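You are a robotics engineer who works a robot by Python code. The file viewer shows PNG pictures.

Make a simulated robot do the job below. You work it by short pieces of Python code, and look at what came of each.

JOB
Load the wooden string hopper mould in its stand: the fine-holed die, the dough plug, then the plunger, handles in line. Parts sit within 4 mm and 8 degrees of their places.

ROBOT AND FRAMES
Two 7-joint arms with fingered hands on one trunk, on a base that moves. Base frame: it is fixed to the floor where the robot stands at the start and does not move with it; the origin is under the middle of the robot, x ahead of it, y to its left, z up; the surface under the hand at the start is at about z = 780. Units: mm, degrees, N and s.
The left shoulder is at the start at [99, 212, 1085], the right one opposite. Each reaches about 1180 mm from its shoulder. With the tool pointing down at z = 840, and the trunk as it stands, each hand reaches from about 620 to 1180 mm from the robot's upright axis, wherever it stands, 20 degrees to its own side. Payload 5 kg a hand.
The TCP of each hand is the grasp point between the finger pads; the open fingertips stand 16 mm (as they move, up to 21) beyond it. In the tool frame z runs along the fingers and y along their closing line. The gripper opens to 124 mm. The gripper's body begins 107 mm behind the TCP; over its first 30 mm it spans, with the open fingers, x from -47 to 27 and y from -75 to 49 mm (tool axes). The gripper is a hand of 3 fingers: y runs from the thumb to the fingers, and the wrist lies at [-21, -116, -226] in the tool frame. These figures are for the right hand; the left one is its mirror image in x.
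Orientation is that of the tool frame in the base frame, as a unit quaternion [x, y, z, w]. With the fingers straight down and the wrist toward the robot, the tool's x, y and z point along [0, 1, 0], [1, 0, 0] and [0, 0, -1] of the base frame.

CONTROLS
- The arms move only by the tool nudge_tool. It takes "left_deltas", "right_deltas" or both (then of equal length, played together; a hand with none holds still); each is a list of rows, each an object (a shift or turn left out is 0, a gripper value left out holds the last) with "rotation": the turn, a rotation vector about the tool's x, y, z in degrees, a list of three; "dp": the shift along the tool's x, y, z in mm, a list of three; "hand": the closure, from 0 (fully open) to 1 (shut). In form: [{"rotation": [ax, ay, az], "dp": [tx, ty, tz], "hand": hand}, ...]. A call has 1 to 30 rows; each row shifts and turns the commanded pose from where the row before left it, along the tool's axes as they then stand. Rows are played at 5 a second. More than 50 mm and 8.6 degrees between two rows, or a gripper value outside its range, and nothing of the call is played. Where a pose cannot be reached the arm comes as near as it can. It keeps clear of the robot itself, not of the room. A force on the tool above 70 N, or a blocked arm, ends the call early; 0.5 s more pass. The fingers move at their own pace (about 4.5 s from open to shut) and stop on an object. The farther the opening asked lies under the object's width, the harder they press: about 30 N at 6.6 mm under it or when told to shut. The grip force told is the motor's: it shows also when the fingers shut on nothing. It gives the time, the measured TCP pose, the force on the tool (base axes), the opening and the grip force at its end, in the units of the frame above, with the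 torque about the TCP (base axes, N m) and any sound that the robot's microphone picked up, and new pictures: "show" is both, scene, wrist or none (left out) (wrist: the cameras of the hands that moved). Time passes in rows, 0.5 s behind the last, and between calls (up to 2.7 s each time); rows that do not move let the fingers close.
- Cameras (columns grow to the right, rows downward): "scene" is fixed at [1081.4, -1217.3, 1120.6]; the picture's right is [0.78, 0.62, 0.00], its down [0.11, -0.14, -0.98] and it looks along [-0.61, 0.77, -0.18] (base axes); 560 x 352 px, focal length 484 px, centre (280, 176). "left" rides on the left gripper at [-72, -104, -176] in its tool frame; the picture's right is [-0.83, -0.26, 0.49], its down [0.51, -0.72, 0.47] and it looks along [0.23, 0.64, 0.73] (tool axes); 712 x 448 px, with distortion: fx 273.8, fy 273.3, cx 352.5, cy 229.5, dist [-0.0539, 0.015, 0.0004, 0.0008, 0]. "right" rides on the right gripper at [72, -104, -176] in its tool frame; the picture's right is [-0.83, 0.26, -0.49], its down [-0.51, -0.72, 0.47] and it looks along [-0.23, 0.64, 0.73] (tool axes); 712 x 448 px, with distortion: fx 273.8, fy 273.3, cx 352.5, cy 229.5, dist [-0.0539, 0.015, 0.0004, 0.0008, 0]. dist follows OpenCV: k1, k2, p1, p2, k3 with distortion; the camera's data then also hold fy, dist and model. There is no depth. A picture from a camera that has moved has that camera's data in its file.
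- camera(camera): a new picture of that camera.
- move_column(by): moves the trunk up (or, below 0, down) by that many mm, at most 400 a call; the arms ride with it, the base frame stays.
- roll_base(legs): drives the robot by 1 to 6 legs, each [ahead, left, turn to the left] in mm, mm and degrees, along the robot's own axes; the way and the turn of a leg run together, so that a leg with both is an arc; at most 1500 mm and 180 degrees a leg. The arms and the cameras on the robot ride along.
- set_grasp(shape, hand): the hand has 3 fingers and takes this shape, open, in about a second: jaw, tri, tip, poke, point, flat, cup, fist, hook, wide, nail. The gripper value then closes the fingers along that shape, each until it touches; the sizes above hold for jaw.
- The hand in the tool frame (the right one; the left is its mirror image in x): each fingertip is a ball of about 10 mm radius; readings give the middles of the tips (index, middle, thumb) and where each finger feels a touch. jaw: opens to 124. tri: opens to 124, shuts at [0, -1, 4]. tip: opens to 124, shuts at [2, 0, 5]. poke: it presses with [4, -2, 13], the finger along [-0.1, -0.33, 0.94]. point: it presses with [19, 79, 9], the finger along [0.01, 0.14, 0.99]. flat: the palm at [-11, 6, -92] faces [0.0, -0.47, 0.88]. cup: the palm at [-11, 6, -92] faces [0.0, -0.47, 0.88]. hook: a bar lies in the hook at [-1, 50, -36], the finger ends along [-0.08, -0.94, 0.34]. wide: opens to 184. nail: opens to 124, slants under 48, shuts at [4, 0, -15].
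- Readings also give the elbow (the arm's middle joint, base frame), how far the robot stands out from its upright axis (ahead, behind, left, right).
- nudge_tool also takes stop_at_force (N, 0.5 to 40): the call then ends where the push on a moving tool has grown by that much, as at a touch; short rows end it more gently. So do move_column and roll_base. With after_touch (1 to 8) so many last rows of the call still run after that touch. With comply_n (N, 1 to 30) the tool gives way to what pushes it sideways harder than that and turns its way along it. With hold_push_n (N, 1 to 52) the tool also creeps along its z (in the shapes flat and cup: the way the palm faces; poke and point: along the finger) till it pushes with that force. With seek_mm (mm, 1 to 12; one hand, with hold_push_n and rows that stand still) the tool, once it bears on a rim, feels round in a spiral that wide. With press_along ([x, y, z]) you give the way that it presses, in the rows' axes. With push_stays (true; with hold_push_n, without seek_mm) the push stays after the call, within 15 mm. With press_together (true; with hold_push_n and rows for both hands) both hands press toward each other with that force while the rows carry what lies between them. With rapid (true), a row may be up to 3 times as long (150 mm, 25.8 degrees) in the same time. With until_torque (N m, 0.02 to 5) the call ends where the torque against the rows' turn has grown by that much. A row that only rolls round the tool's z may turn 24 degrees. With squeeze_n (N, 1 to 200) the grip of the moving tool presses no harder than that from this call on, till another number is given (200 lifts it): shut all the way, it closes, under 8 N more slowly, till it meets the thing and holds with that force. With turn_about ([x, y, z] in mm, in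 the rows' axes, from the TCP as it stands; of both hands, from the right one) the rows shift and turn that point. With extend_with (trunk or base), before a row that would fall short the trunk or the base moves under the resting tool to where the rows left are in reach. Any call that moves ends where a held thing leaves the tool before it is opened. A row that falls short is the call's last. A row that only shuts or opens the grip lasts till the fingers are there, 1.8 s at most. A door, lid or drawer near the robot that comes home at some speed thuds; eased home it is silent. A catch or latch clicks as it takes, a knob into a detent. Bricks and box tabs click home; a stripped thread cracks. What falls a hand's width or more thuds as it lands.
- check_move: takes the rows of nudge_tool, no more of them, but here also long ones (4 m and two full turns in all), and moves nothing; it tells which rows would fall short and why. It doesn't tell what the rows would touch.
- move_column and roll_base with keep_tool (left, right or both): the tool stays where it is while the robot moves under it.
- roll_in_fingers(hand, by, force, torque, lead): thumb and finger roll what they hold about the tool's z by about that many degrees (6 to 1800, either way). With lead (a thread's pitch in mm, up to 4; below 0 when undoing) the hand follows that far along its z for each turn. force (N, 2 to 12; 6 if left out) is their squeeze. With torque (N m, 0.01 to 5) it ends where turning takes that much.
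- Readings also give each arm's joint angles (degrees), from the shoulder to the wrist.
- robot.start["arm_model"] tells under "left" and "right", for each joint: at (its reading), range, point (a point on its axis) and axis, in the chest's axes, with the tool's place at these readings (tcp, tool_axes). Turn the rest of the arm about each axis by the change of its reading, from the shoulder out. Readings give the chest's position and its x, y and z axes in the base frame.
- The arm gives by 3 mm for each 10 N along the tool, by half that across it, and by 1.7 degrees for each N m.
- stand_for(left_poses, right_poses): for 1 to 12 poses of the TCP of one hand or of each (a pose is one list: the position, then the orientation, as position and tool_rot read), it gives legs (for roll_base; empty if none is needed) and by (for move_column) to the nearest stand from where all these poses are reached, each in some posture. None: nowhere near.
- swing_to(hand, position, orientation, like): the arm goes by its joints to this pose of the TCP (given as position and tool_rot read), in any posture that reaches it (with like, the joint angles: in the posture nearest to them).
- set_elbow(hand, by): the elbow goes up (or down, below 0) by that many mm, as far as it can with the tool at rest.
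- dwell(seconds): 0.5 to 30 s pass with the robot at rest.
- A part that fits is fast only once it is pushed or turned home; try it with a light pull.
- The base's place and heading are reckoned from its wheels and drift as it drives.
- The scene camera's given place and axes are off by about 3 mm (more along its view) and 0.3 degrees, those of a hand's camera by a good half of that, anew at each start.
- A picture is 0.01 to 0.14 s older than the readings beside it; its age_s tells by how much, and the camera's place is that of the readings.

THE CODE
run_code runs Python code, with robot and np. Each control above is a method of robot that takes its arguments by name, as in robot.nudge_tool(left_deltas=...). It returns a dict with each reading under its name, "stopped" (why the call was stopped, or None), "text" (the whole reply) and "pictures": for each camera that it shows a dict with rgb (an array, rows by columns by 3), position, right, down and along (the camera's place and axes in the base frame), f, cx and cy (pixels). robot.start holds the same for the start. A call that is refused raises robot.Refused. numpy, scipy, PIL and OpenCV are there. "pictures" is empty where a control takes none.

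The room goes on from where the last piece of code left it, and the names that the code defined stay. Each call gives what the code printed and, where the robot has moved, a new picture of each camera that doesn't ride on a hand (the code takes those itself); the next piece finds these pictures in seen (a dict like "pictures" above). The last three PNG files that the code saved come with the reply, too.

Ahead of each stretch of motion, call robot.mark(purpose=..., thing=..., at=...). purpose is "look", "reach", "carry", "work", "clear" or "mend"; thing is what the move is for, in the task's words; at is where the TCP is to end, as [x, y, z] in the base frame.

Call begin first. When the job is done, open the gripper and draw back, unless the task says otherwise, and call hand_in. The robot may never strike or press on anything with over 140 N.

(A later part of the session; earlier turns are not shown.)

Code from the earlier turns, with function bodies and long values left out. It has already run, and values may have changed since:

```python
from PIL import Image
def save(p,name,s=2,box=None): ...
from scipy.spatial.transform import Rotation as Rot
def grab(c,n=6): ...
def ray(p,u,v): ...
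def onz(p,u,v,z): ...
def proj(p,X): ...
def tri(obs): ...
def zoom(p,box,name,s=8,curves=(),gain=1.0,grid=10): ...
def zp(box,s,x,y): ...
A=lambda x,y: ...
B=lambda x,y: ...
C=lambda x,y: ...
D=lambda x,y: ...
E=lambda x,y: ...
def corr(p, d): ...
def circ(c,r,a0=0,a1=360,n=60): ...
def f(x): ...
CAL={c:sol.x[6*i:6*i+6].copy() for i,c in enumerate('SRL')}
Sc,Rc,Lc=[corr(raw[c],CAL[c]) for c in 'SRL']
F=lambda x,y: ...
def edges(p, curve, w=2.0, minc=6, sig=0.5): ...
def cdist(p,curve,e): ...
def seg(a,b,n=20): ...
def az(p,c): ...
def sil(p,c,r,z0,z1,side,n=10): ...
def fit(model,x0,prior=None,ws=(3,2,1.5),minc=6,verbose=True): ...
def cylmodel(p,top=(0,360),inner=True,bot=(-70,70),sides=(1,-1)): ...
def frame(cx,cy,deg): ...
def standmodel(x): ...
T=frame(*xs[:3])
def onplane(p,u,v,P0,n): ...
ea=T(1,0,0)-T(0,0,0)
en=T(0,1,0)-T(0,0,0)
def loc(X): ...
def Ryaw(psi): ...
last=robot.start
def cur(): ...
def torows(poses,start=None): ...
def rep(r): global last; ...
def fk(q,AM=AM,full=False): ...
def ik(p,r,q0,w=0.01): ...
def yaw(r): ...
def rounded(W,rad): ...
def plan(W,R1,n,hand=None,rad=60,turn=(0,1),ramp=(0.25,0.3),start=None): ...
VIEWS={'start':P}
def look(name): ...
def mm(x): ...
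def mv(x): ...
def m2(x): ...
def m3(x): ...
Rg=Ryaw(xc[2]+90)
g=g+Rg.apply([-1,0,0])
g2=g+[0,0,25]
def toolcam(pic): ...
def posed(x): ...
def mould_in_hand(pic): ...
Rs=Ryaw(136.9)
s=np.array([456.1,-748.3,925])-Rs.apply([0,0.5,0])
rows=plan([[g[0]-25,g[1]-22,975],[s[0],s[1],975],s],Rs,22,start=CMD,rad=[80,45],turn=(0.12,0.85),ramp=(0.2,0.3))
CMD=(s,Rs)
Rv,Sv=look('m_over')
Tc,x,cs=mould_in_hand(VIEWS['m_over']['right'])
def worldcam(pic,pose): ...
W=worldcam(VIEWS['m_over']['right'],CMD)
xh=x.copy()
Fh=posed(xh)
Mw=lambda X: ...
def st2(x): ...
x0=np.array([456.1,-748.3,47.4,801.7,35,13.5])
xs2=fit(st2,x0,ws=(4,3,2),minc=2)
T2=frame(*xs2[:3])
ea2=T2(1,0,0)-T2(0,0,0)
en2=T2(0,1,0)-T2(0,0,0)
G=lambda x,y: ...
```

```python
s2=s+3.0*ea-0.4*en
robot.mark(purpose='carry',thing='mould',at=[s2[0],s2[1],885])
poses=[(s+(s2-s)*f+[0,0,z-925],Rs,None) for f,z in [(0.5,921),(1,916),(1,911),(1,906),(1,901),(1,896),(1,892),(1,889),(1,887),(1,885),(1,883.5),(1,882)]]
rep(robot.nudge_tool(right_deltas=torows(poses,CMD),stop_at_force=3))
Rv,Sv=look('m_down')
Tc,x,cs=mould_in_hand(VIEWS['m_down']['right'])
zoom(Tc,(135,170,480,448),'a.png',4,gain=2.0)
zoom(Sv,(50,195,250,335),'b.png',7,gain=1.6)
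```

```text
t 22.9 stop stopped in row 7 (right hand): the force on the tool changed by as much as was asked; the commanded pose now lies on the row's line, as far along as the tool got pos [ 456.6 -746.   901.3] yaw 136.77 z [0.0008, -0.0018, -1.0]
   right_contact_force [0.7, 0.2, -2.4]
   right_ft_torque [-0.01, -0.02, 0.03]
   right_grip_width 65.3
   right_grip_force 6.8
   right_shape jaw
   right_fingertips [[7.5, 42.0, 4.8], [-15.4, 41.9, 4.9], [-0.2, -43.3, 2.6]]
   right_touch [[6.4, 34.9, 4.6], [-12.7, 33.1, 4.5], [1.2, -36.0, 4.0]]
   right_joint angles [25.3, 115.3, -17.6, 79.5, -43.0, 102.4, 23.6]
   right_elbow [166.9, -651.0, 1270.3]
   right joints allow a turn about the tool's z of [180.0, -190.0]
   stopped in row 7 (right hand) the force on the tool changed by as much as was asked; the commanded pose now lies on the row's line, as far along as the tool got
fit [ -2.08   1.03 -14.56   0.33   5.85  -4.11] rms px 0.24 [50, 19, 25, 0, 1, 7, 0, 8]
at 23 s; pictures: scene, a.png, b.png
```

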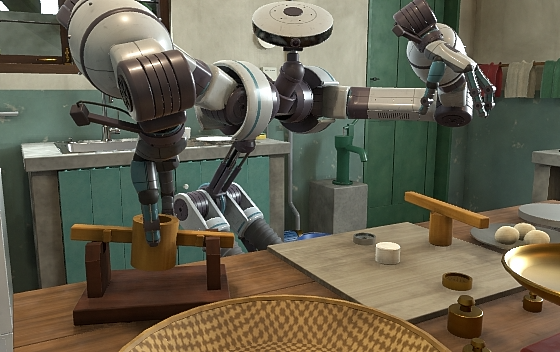

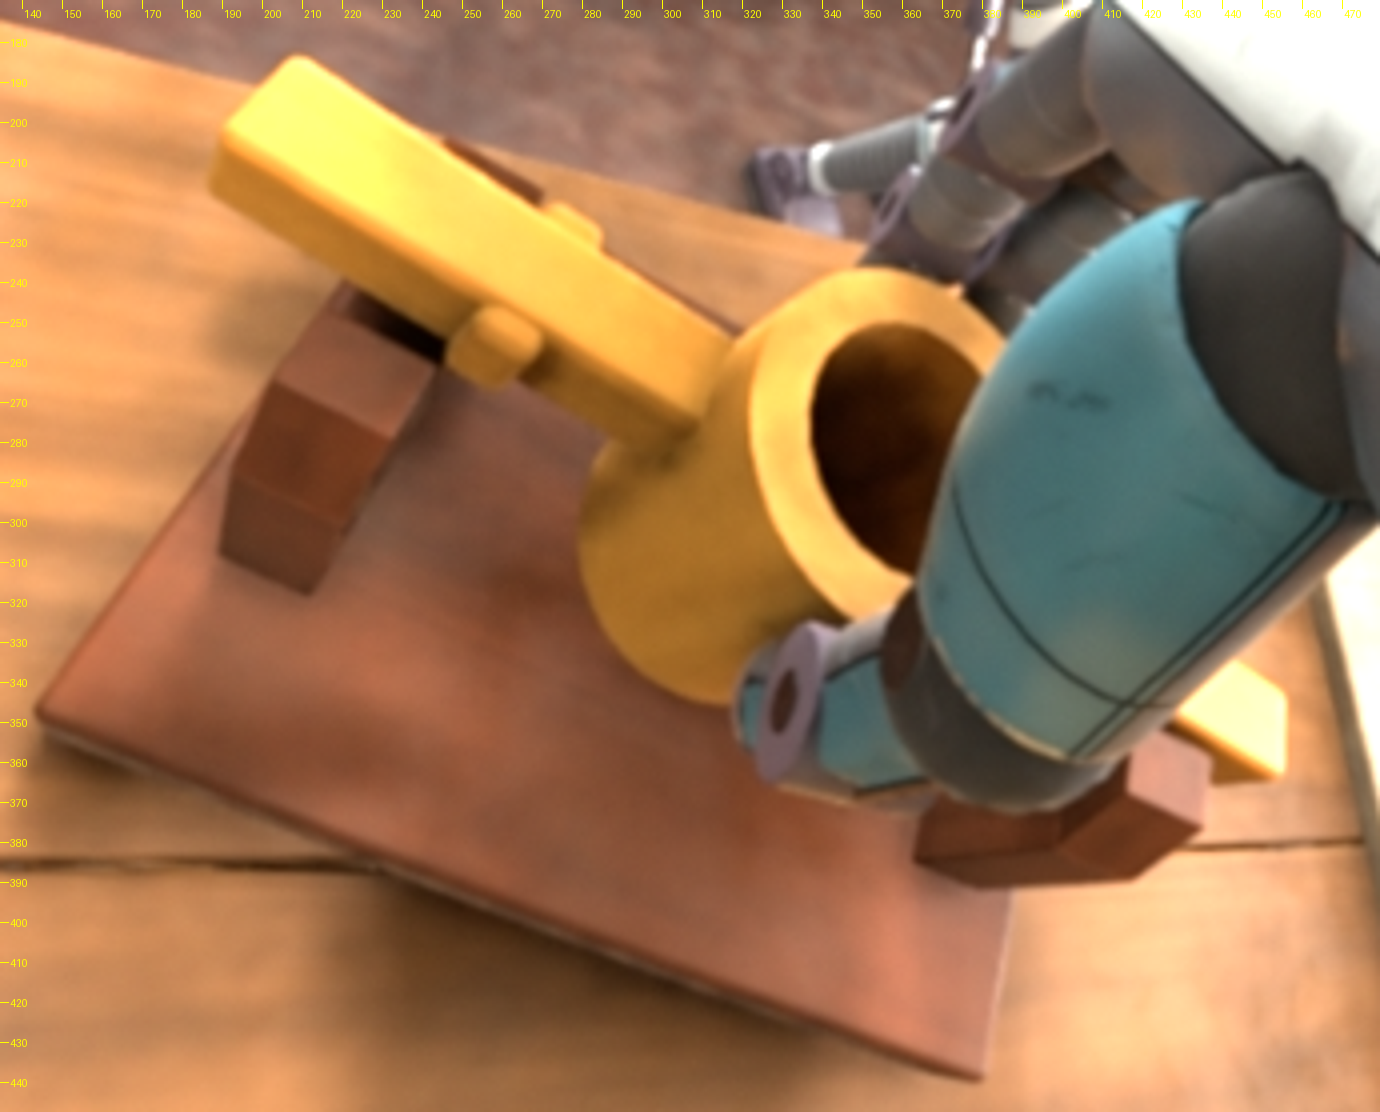

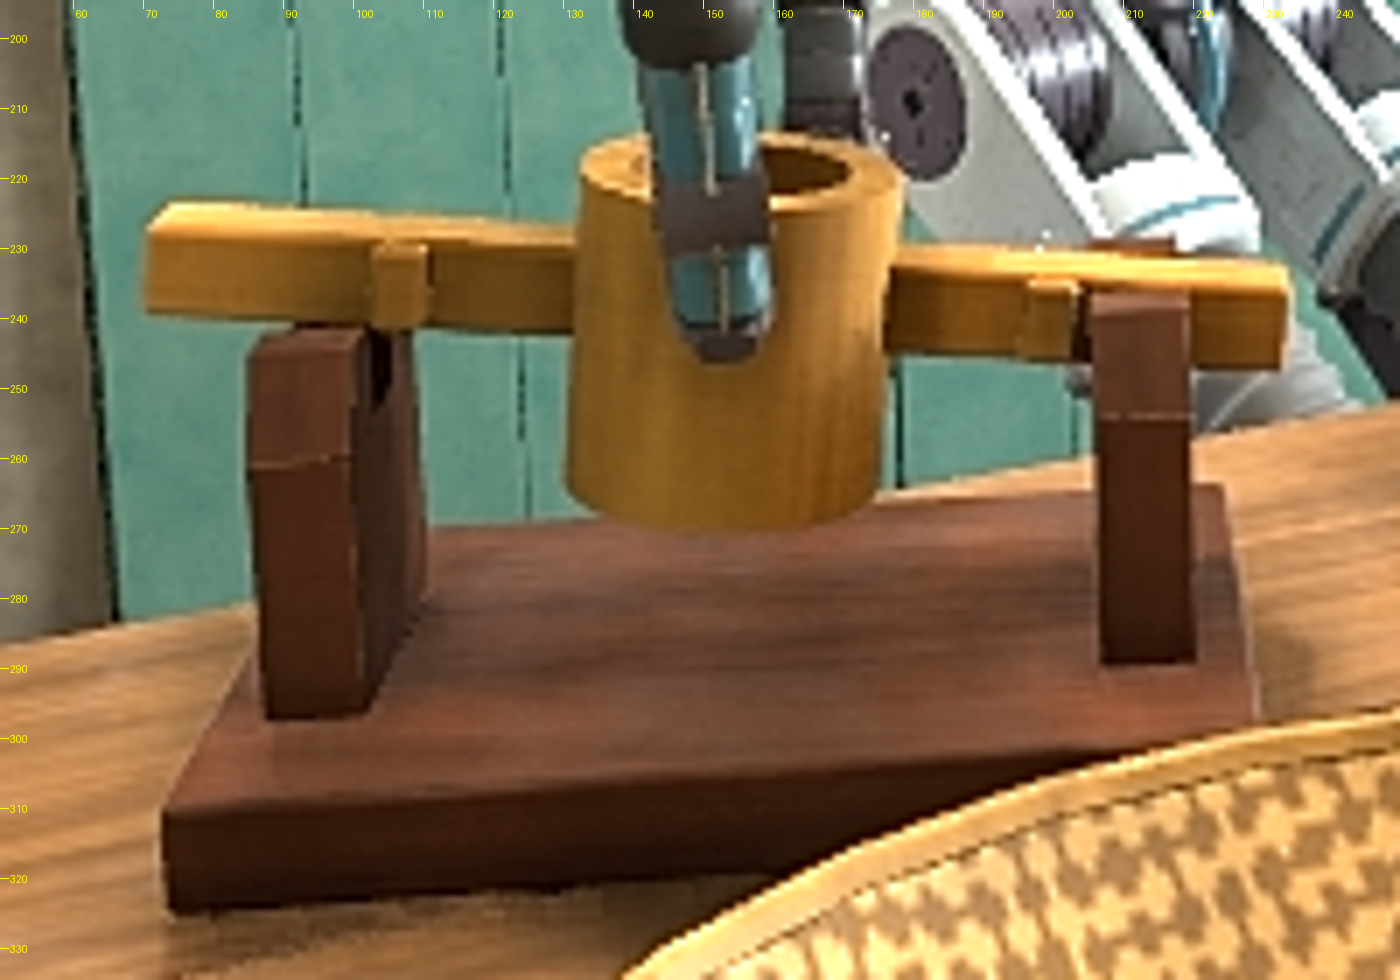

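```python
CMD=(np.array([s2[0],s2[1],901.3]),Rs)
def mould_in_hand(pic,x0=(-0.5,1,-13.8,0,0,0),ws=(4,3,2,1.5),hw=10.5):
    Tc=toolcam(pic); x0=np.array(x0,float)
    def m(x):
        F=posed(x)
        cs=[circ([0,0,0],24.6,-85,105,50),circ([0,0,0],36.2,-70,110,40),circ([0,0,75],36.2,-75,-5,30),
            seg([123,hw,17.6],[82,hw,17.6]),seg([62,hw,17.6],[42,hw,17.6],10),seg([123,-hw,37.0],[86,-hw,37.0]),seg([123,-hw,17.6],[82,-hw,17.6]),seg([127.5,7,17.6],[127.5,-7,17.6],10),seg([-123,hw,17.6],[-112,hw,17.6],5),seg([-127.5,7,17.6],[-127.5,-7,17.6],10)][:8]
        return [(Tc,F(c)) for c in cs]
    x=fit(m,x0,prior=lambda x:(x-x0)/[5,5,1,5,5,5],ws=ws,minc=3); return Tc,x,[c for _,c in m(x)]
Tc,x,cs=mould_in_hand(VIEWS['m_down']['right'],[-1.5,1.5,-14.3,0.8,4.5,-1.5])
zoom(Tc,(180,175,330,325),'a.png',9,gain=2.2,curves=cs)
W=worldcam(VIEWS['m_down']['right'],CMD)
zoom(Sv,(76,218,126,268),'b.png',20,gain=2.2,grid=5)
zoom(W,(355,320,475,400),'c.png',10,gain=2.2)
```

```text
fit [ -2.04   0.79 -14.77   0.39   5.75  -0.45] rms px 0.35 [50, 37, 30, 20, 10, 20, 20, 10]
at 23 s; pictures: a.png, b.png, c.png
```

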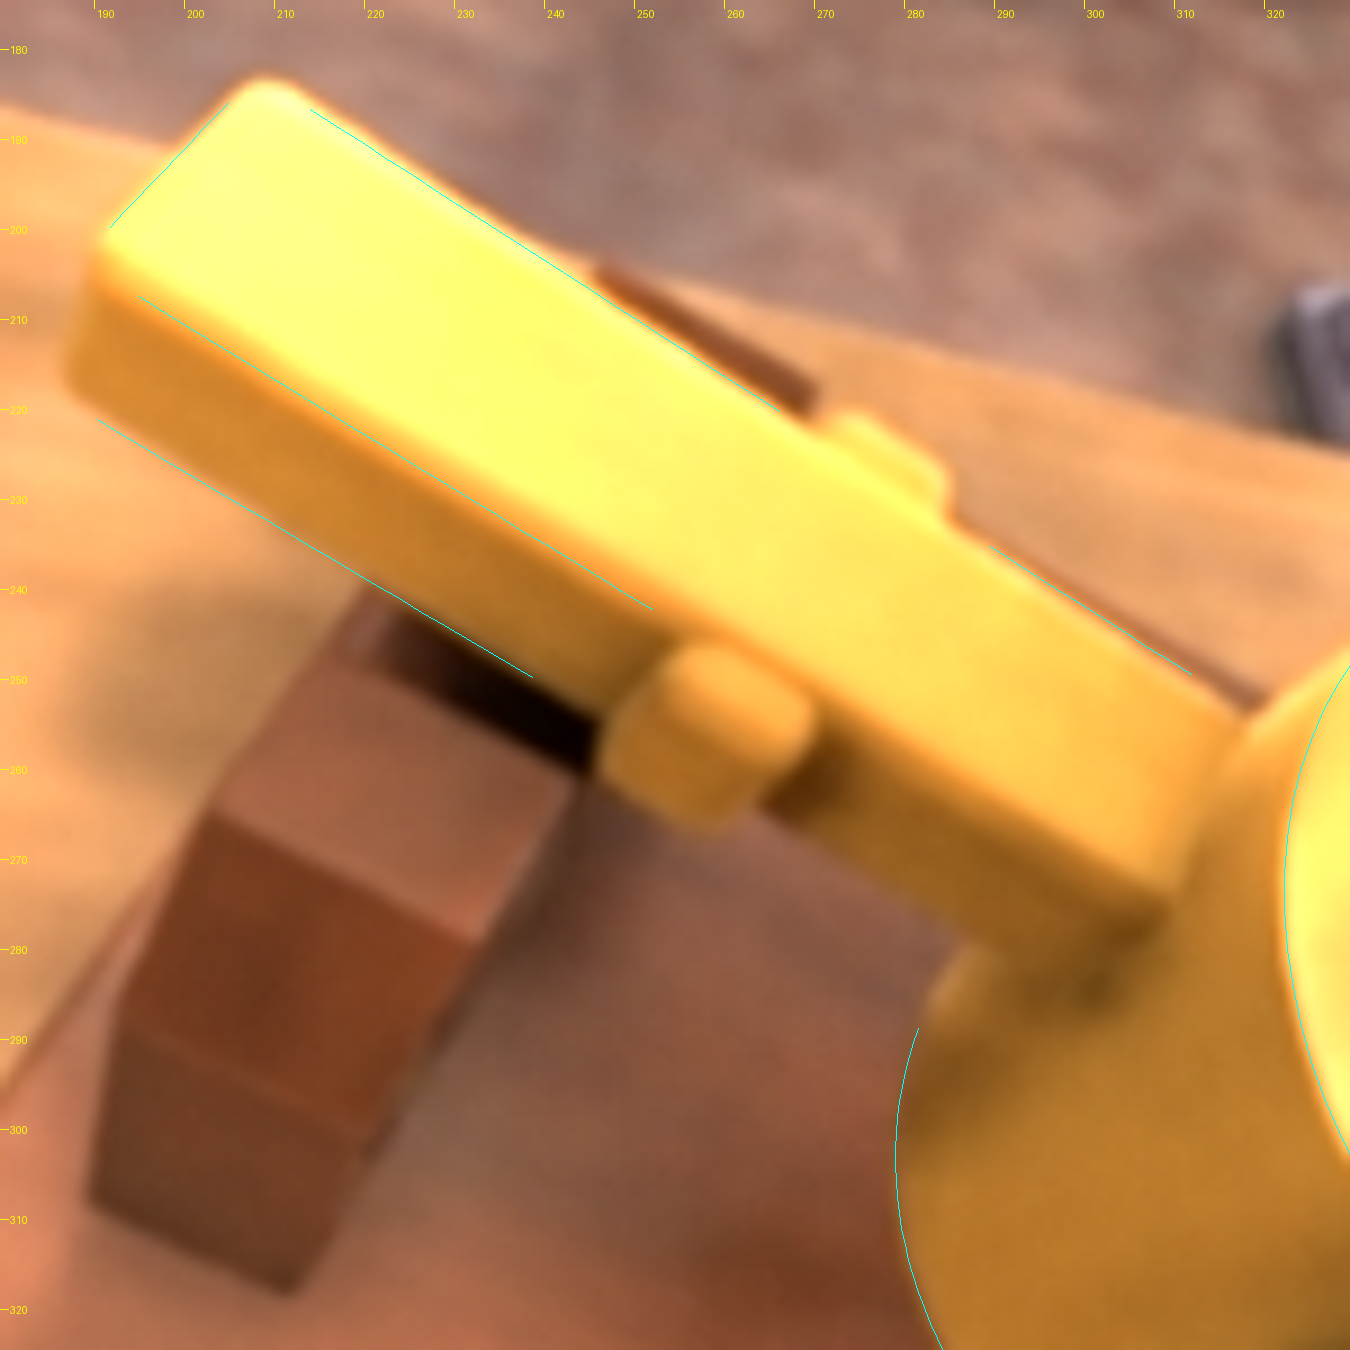

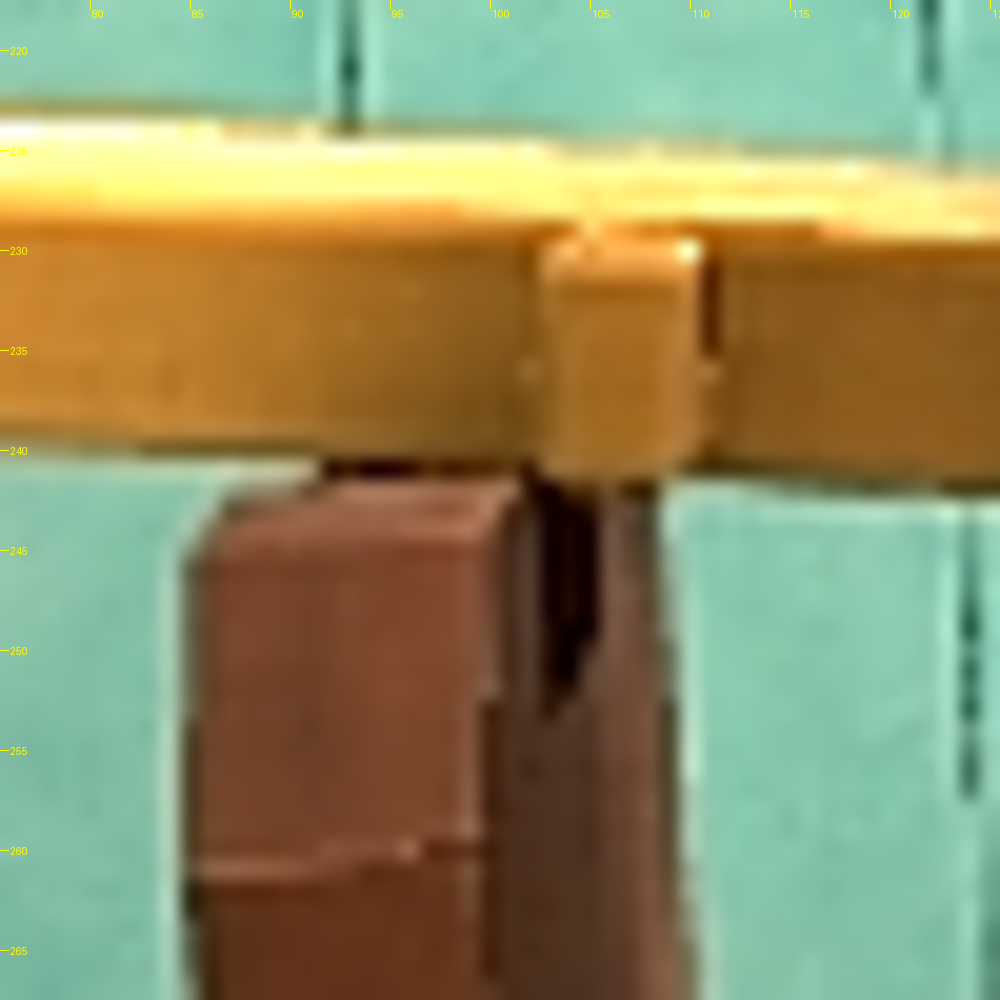

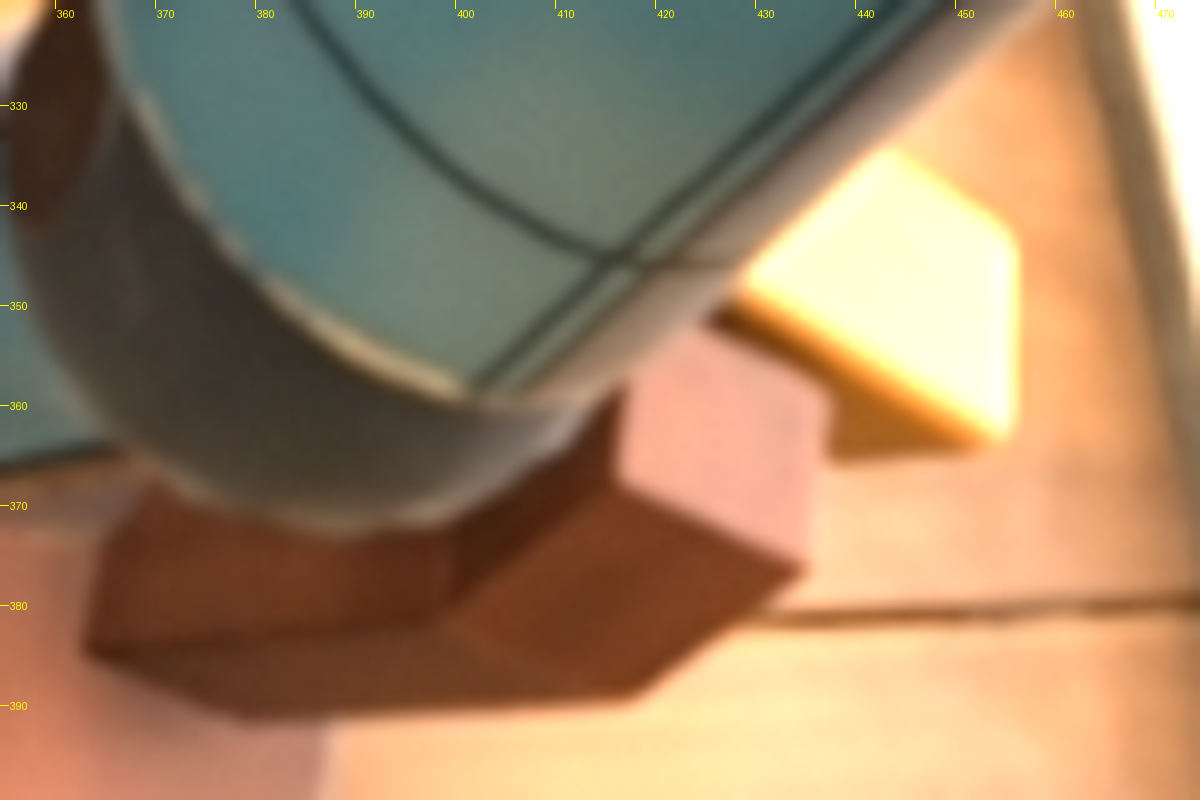

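```python
H=lambda x,y: zp((180,175),9,x,y); I=lambda x,y: zp((355,320),10,x,y)
for z in (883,885):
  print('z',z)
  for n,uv in [('near cheek outer a',H(210,808)),('near cheek outer b',H(482,944)),('near cheek inner a',H(345,665)),('near cheek inner b',H(585,780)),('far cheek outer a',H(607,260)),('far cheek outer b',H(822,385)),('handle bottom a',H(390,597)),('handle bottom b',H(580,712)),('lug corner',H(590,772)),('lug corner2',H(715,835)),
   ('other cheek outer a',I(612,482)),('other cheek outer b',I(810,572)),('other inner a',I(705,325)),('other inner b',I(832,392))]:
    print('  ',n,loc(onz(W,*uv,z)))
Fh=posed(x)
for X in ([91,0,37.6],[77.8,16,37.6],[77.8,-16,37.6],[0,0,37.6],[-91,0,37.6],[-77.8,0,17.6]): print(X,loc(Mw(np.array(X))))
print([loc(onz(W,*I(*xy),886)) for xy in [(745,290),(985,445),(890,145),(1015,235)]])
```

```text
z 883
   near cheek outer a [-98.96  29.29 883.  ]
   near cheek outer b [-76.78  29.21 883.  ]
   near cheek inner a [-97.1   14.13 883.  ]
   near cheek inner b [-76.72  13.33 883.  ]
   far cheek outer a [-99.46 -32.06 883.  ]
   far cheek outer b [-77.52 -31.86 883.  ]
   handle bottom a [-97.37   7.15 883.  ]
   handle bottom b [-79.93   8.26 883.  ]
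   lug corner [-76.72  12.52 883.  ]
   lug corner2 [-65.58  12.34 883.  ]
   other cheek outer a [ 86.25  28.87 883.  ]
   other cheek outer b [108.4   28.63 883.  ]
   other inner a [ 94.5   12.53 883.  ]
   other inner b [109.56  12.86 883.  ]
z 885
   near cheek outer a [-98.67  30.04 885.  ]
   near cheek outer b [-76.72  29.96 885.  ]
   near cheek inner a [-96.82  15.04 885.  ]
   near cheek inner b [-76.65  14.25 885.  ]
   far cheek outer a [-99.16 -30.68 885.  ]
   far cheek outer b [-77.45 -30.47 885.  ]
   handle bottom a [-97.09   8.14 885.  ]
   handle bottom b [-79.83   9.24 885.  ]
   lug corner [-76.65  13.44 885.  ]
   lug corner2 [-65.63  13.27 885.  ]
   other cheek outer a [ 84.63  29.63 885.  ]
   other cheek outer b [106.56  29.39 885.  ]
   other inner a [ 92.81  13.45 885.  ]
   other inner b [107.71  13.79 885.  ]
[91, 0, 37.6] [-89.27  -0.56 887.78]
[77.8, 16, 37.6] [-76.13 -16.54 886.36]
[77.8, -16, 37.6] [-76.15  15.46 886.56]
[0, 0, 37.6] [  1.27  -0.45 878.66]
[-91, 0, 37.6] [ 91.81  -0.34 869.55]
[-77.8, 0, 17.6] [ 80.68  -0.49 890.77]
[array([ 96.05,   9.27, 886.  ]), array([125.23,  12.28, 886.  ]), array([112.  , -10.66, 886.  ]), array([128.31,  -8.4 , 886.  ])]
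at 23 s; pictures: none, as the robot has not moved
```

```python
s3=CMD[0]+2.2*ea; s3[2]=0
robot.mark(purpose='carry',thing='mould',at=[s3[0],s3[1],885])
poses=[(s3+[0,0,z],Rs,None) for z in [901.8,901,899,896.5,894,891.5,889,887,885.5,884.5]]
rep(robot.nudge_tool(right_deltas=torows(poses,CMD),stop_at_force=6))
Rv,Sv=look('m_down2')
Tc,x,cs=mould_in_hand(VIEWS['m_down2']['right'])
zoom(Tc,(135,170,480,448),'a.png',4,gain=2.0,curves=cs)
zoom(Sv,(50,195,250,335),'b.png',7,gain=1.6)
```

```text
t 25.3 stop stopped in row 9 (right hand): the force on the tool changed by as much as was asked; the commanded pose now lies on the row's line, as far along as the tool got pos [ 458.6 -744.7  890. ] yaw 136.92 z [0.0008, -0.0018, -1.0]
   right_contact_force [1.4, -0.7, 0.6]
   right_ft_torque [0.0, 0.03, 0.05]
   right_grip_width 65.2
   right_grip_force 7.0
   right_shape jaw
   right_fingertips [[7.5, 42.0, 4.8], [-15.4, 41.9, 4.9], [0.1, -44.4, 4.0]]
   right_touch [[7.5, 34.6, 4.6], [-13.0, 33.9, 4.3], [0.2, -35.9, 2.8]]
   right_joint angles [24.4, 114.7, -17.2, 79.6, -43.4, 101.6, 23.7]
   right_elbow [173.1, -652.8, 1266.0]
   right joints allow a turn about the tool's z of [180.0, -190.0]
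   stopped in row 9 (right hand) the force on the tool changed by as much as was asked; the commanded pose now lies on the row's line, as far along as the tool got
fit [ -0.12   0.41 -15.47  -0.09  -0.1   -1.16] rms px 0.29 [50, 38, 27, 20, 10, 10, 16, 10]
at 25 s; pictures: scene, a.png, b.png
```

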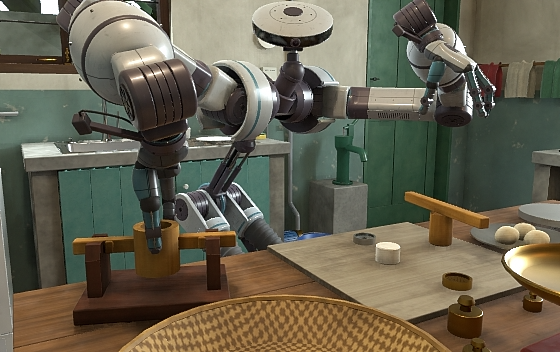

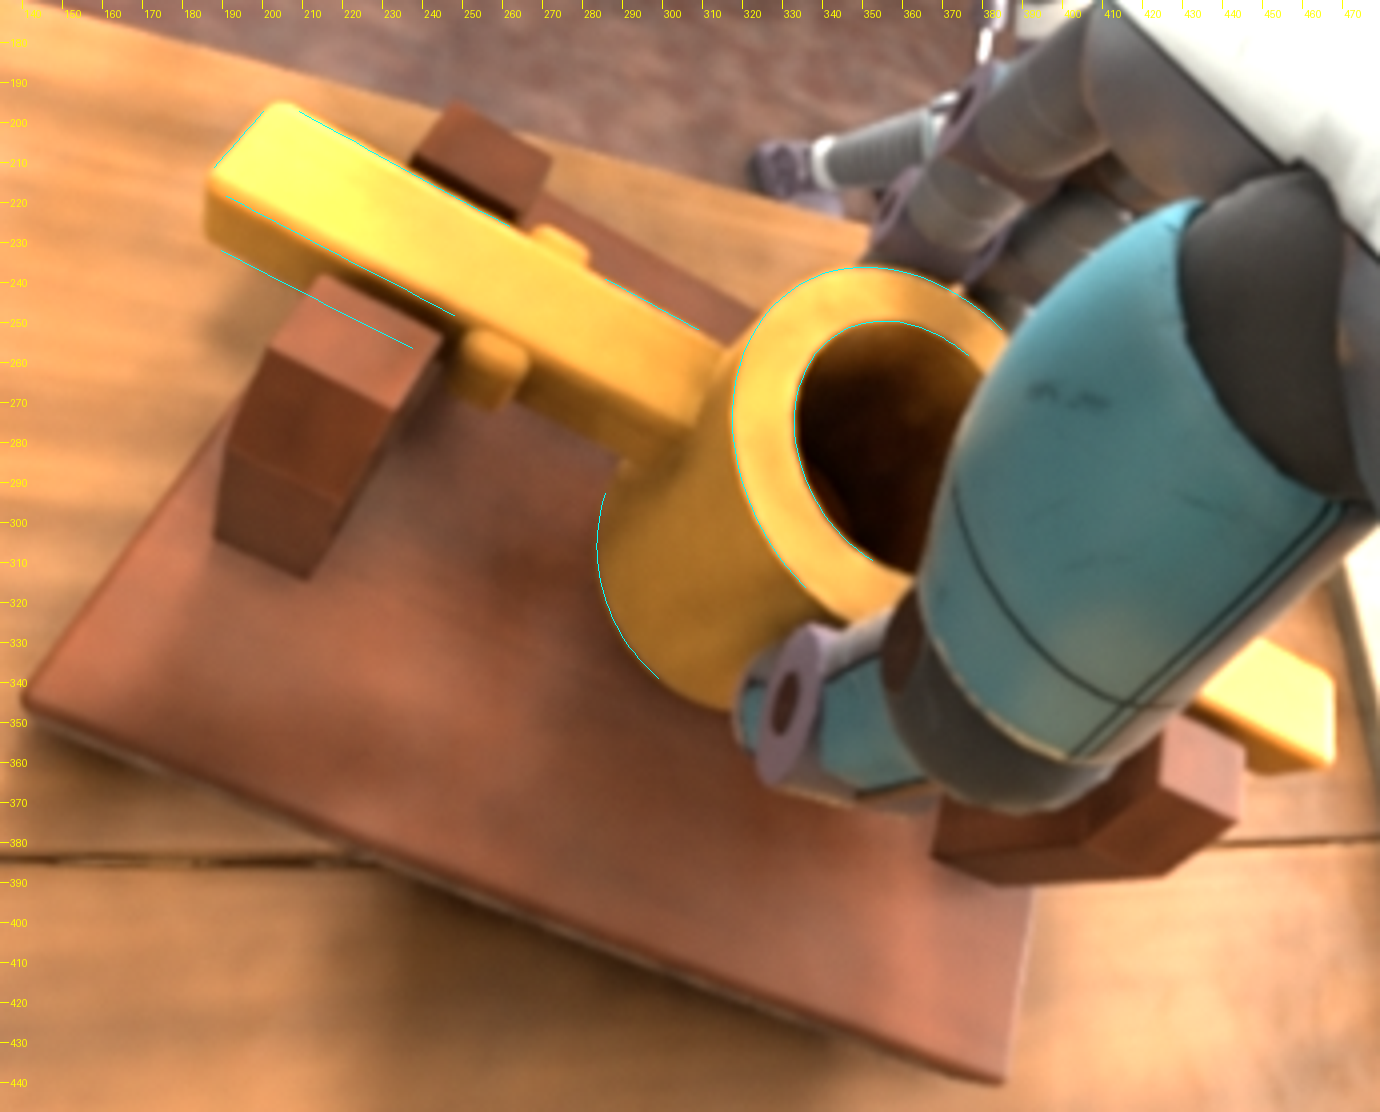

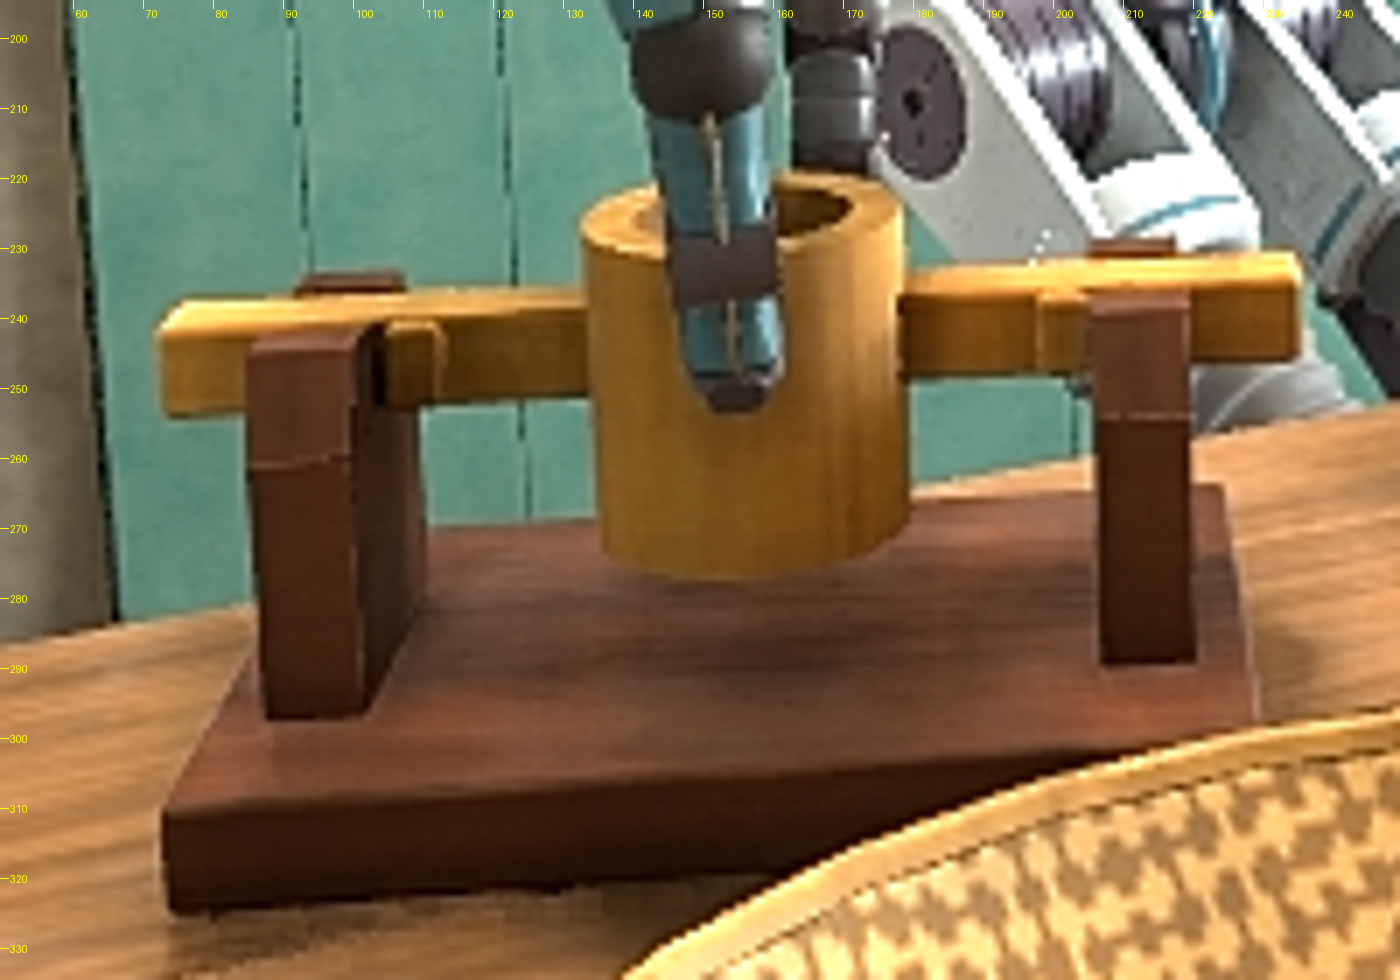

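```python
G=lambda x,y: zp((50,195),7,x,y)
print('handle bottom',[loc(onplane(Sv,*G(*xy),T(0,10.5,0),en)) for xy in [(165,419),(500,402),(970,374),(1302,360)]])
print('handle top far',[loc(onplane(Sv,*G(*xy),T(0,-10.5,0),en)) for xy in [(200,300),(500,288),(970,265),(1280,253)]])
J=lambda x,y: zp((76,226),20,x,y)
print('notch floor',[loc(onplane(Sc,*J(*xy),T(-80.7,0,0),ea)) for xy in [(597,470),(590,510),(560,560),(530,605)]], loc(onplane(Sc,*J(570,465),T(0,-13,0),en)))
for uv in [(552,119),(491,137),(452,137)]: print('small weights',onz(Lc,*uv,790))
d=np.abs(Sv['rgb']-Sc['rgb']).max(2); Image.fromarray(np.clip(d*5,0,255).astype(np.uint8)).crop((50,195,250,335)).resize((1200,840)).save('b.png')
```

```text
handle bottom [array([-125.73,   10.5 ,  863.9 ]), array([-53.2 ,  10.5 , 864.11]), array([ 52.33,  10.5 , 865.42]), array([129.62,  10.5 , 864.95])]
handle top far [array([-121.72,  -10.5 ,  885.01]), array([-55.32, -10.5 , 884.79]), array([ 52.44, -10.5 , 885.49]), array([126.07, -10.5 , 885.16])]
notch floor [array([-80.7 ,  -9.47, 863.67]), array([-80.7 ,  -5.79, 861.52]), array([-80.7 ,   6.76, 861.63]), array([-80.7 ,  18.8 , 862.11])] [-83.49 -13.   863.05]
small weights [ 949.7  -405.37  790.  ]
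small weights [ 992.4  -306.53  790.  ]
small weights [1054.61 -251.34  790.  ]
at 25 s; pictures: b.png
```

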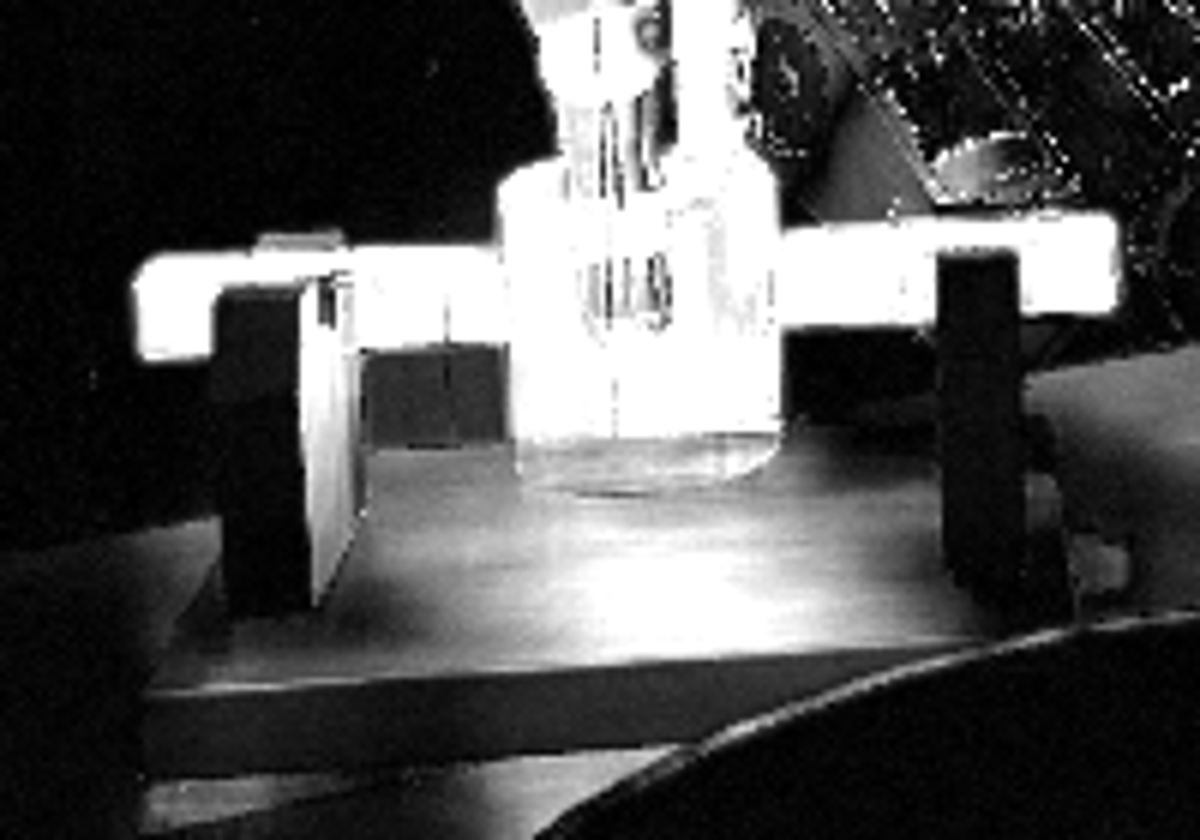

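```python
CMD=(s3+[0,0,889],Rs)
up=s3+[0,0,925]
robot.mark(purpose='clear',thing='mould',at=up.tolist())
rep(robot.nudge_tool(right_deltas=[{'hand':0.31}]+plan([up],Rs,3,start=CMD,ramp=(0.5,0.2)))); CMD=(up,Rs)
Rv,Sv=look('m_free')
Rd=Ryaw(50); DIE=np.array([837.8,-414.5,0]); h=DIE+[0,0,845]+Rd.apply([1,0,0])
robot.mark(purpose='reach',thing='fine-holed die',at=[h[0],h[1],807.5])
rows=plan([up+[5,5,35],h+[-25,-22,100],h],Rd,22,hand=(0.31,0.45),start=CMD,rad=[35,90],turn=(0.08,0.88),ramp=(0.2,0.3))
rep(robot.nudge_tool(right_deltas=rows)); CMD=(h,Rd); print(h)
Rv,Sv=look('d_hover')
save(Rv,'a.png',2); save(VIEWS['m_free']['right'],'c.png',2)
zoom(Sv,(50,195,250,335),'b.png',7,gain=1.6)
```

```text
max step 16.6 0.0
t 27.6 stop None pos [ 459.7 -744.2  923.7] yaw 136.77 z [0.0034, -0.0029, -1.0]
   right_contact_force [-0.9, -0.4, -1.7]
   right_ft_torque [-0.02, 0.01, -0.02]
   right_grip_width 84.9
   right_grip_force 0.1
   right_shape jaw
   right_fingertips [[8.6, 52.3, 5.3], [-14.8, 52.2, 4.3], [-0.7, -53.7, 3.9]]
   right_joint angles [26.4, 116.5, -17.6, 79.2, -42.1, 104.0, 23.9]
   right_elbow [167.7, -644.7, 1280.2]
   right joints allow a turn about the tool's z of [170.0, -200.0]
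max step 34.5 6.2
t 32.3 stop None pos [ 836.  -412.6  845.5] yaw 50.01 z [0.0026, 0.0012, -1.0]
   right_contact_force [-0.2, 0.4, -0.2]
   right_ft_torque [-0.01, 0.0, 0.04]
   right_grip_width 68.7
   right_grip_force 0.1
   right_shape jaw
   right_fingertips [[8.5, 44.6, 5.3], [-15.1, 44.3, 4.7], [0.0, -45.1, 2.6]]
   right_joint angles [-13.1, 138.3, 13.4, 81.5, -0.9, 37.0, 102.6]
   right_elbow [395.5, -523.6, 1297.7]
   right joints allow a turn about the tool's z of [30.0, -120.0]
[ 837.03 -413.86  845.  ]
at 32 s; pictures: scene, a.png, c.png, b.png
```

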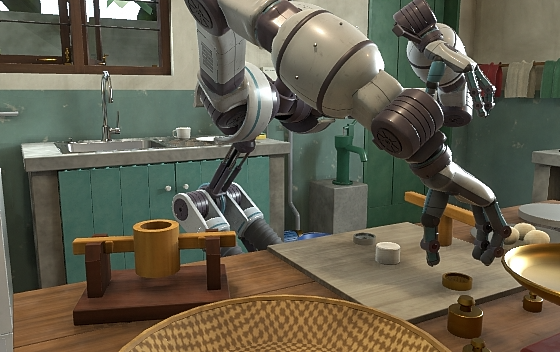

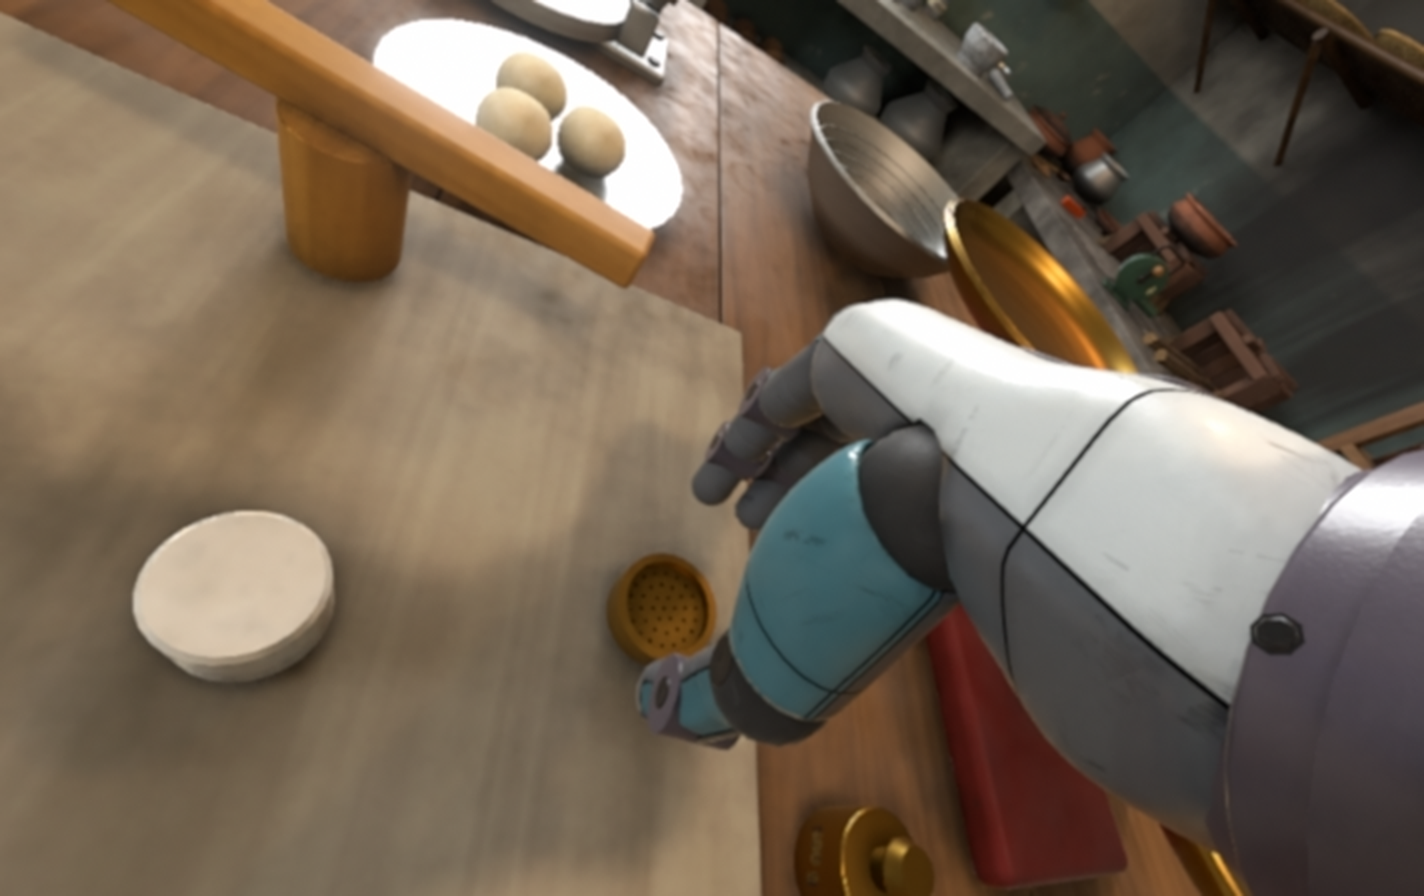

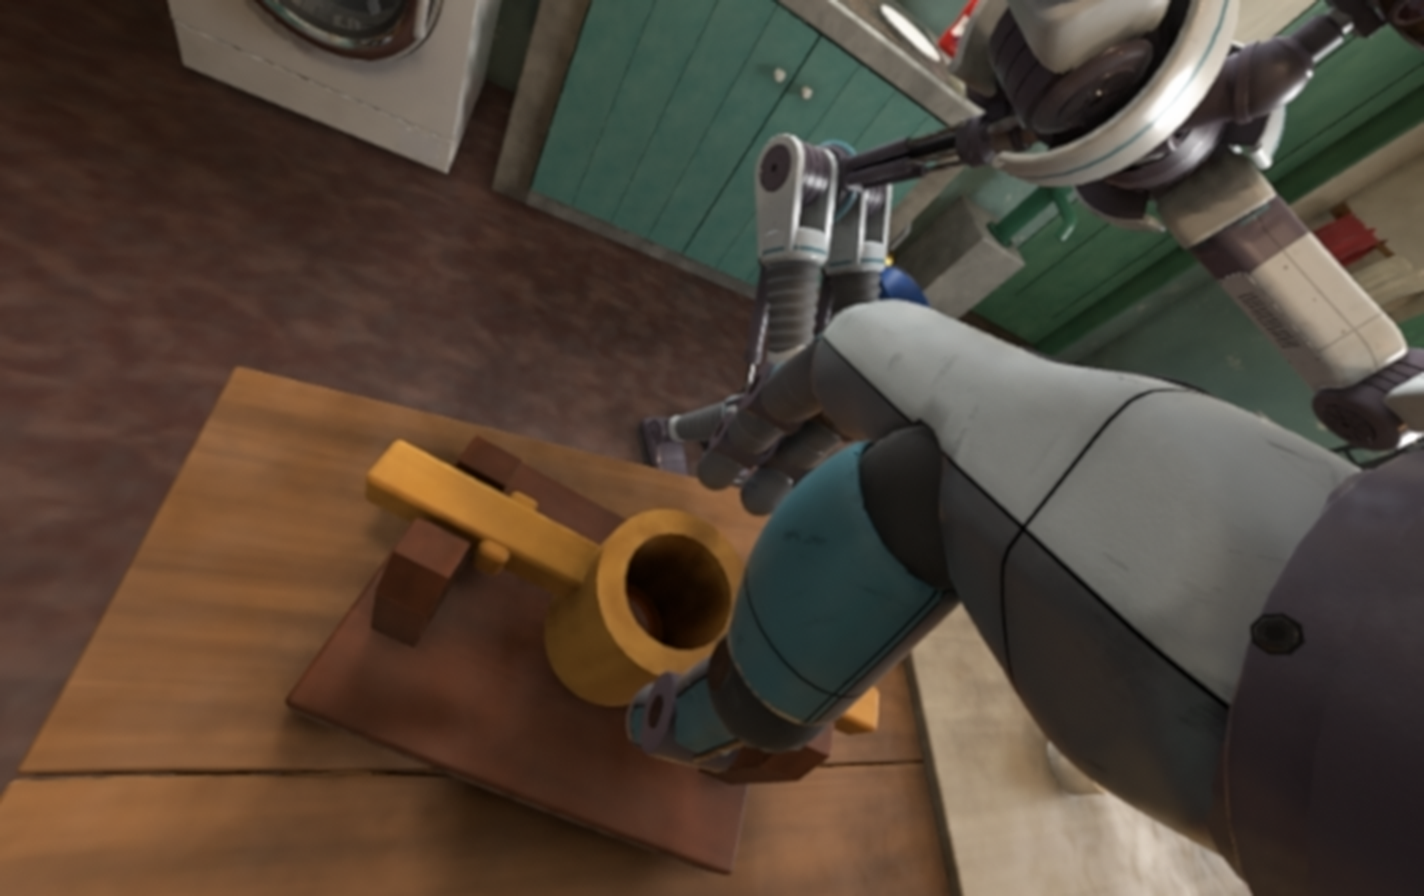

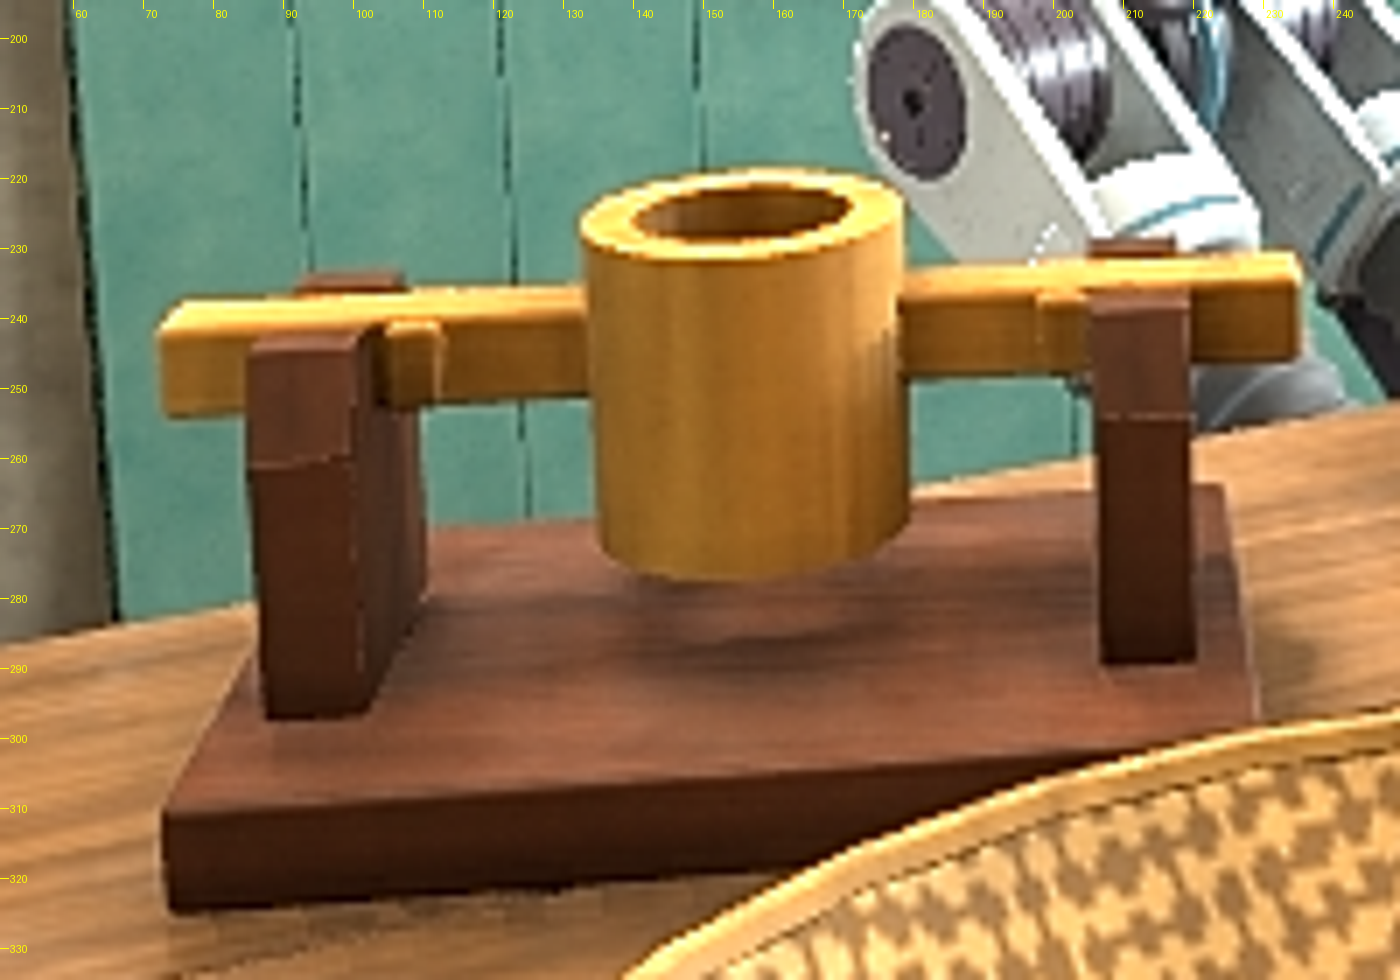

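```python
POSE={'start':(np.array([513.9,-599.9,1047.7]),Ryaw(0)),'m_hover':(np.array([647.75,-452.39,917]),Ryaw(66.3)),'m_grip':(np.array([648.55,-451.8,853]),Ryaw(66.5)),
 'm_grip2':(np.array([729.7,-503,852.]),Rg),'m_free':(up,Rs),'d_hover':(h,Rd)}
W=worldcam(VIEWS['d_hover']['right'],CMD)
zoom(W,(290,225,390,345),'a.png',11,gain=1.7,curves=[circ([837.8,-414.5,805],24)]+[[CMD[0]+Rd.apply(t)] for t in last['right_fingertips']])
zoom(W,(50,235,190,355),'b.png',9,gain=1.1,curves=[circ([692,-379,821],23)])
zoom(Sv,(410,215,520,300),'c.png',12,gain=1.5,curves=[[CMD[0]+Rd.apply(t)] for t in last['right_fingertips']])
for k,(p,r) in POSE.items():
    pic=VIEWS[k]['right']; w=worldcam(pic,(p,r)); c=corr(pic,CAL['R'])
    dR=Rot.from_matrix(np.c_[c['right'],c['down'],c['along']]@np.c_[w['right'],w['down'],w['along']].T)
    print(k,'cam-cmd',c['position']-w['position'],np.degrees(dR.as_rotvec()),'read-cmd',VIEWS[k]['pose'][0]-p if 'pose' in VIEWS[k] else '')
```

```text
start cam-cmd [-1.3 -0.2  0.3] [ 0.01 -0.    0.03] read-cmd 
m_hover cam-cmd [-0.22  0.18  1.4 ] [-0.2   0.1   0.07] read-cmd [-1.35 -0.61 -0.3 ]
m_grip cam-cmd [-2.35  1.16  1.19] [-0.35  0.03 -0.09] read-cmd [-1.35 -0.6   1.5 ]
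m_grip2 cam-cmd [-1.46 -2.38  2.  ] [-0.14 -0.09  0.3 ] read-cmd [-1.2 -0.9  2.2]
m_free cam-cmd [-2.53  0.38 -0.1 ] [-0.2  -0.14 -0.12] read-cmd [ 0.01  0.34 -1.3 ]
d_hover cam-cmd [-1.63 -0.25  0.3 ] [ 0.07 -0.1   0.11] read-cmd [-1.03  1.26  0.5 ]
at 32 s; pictures: a.png, b.png, c.png
```

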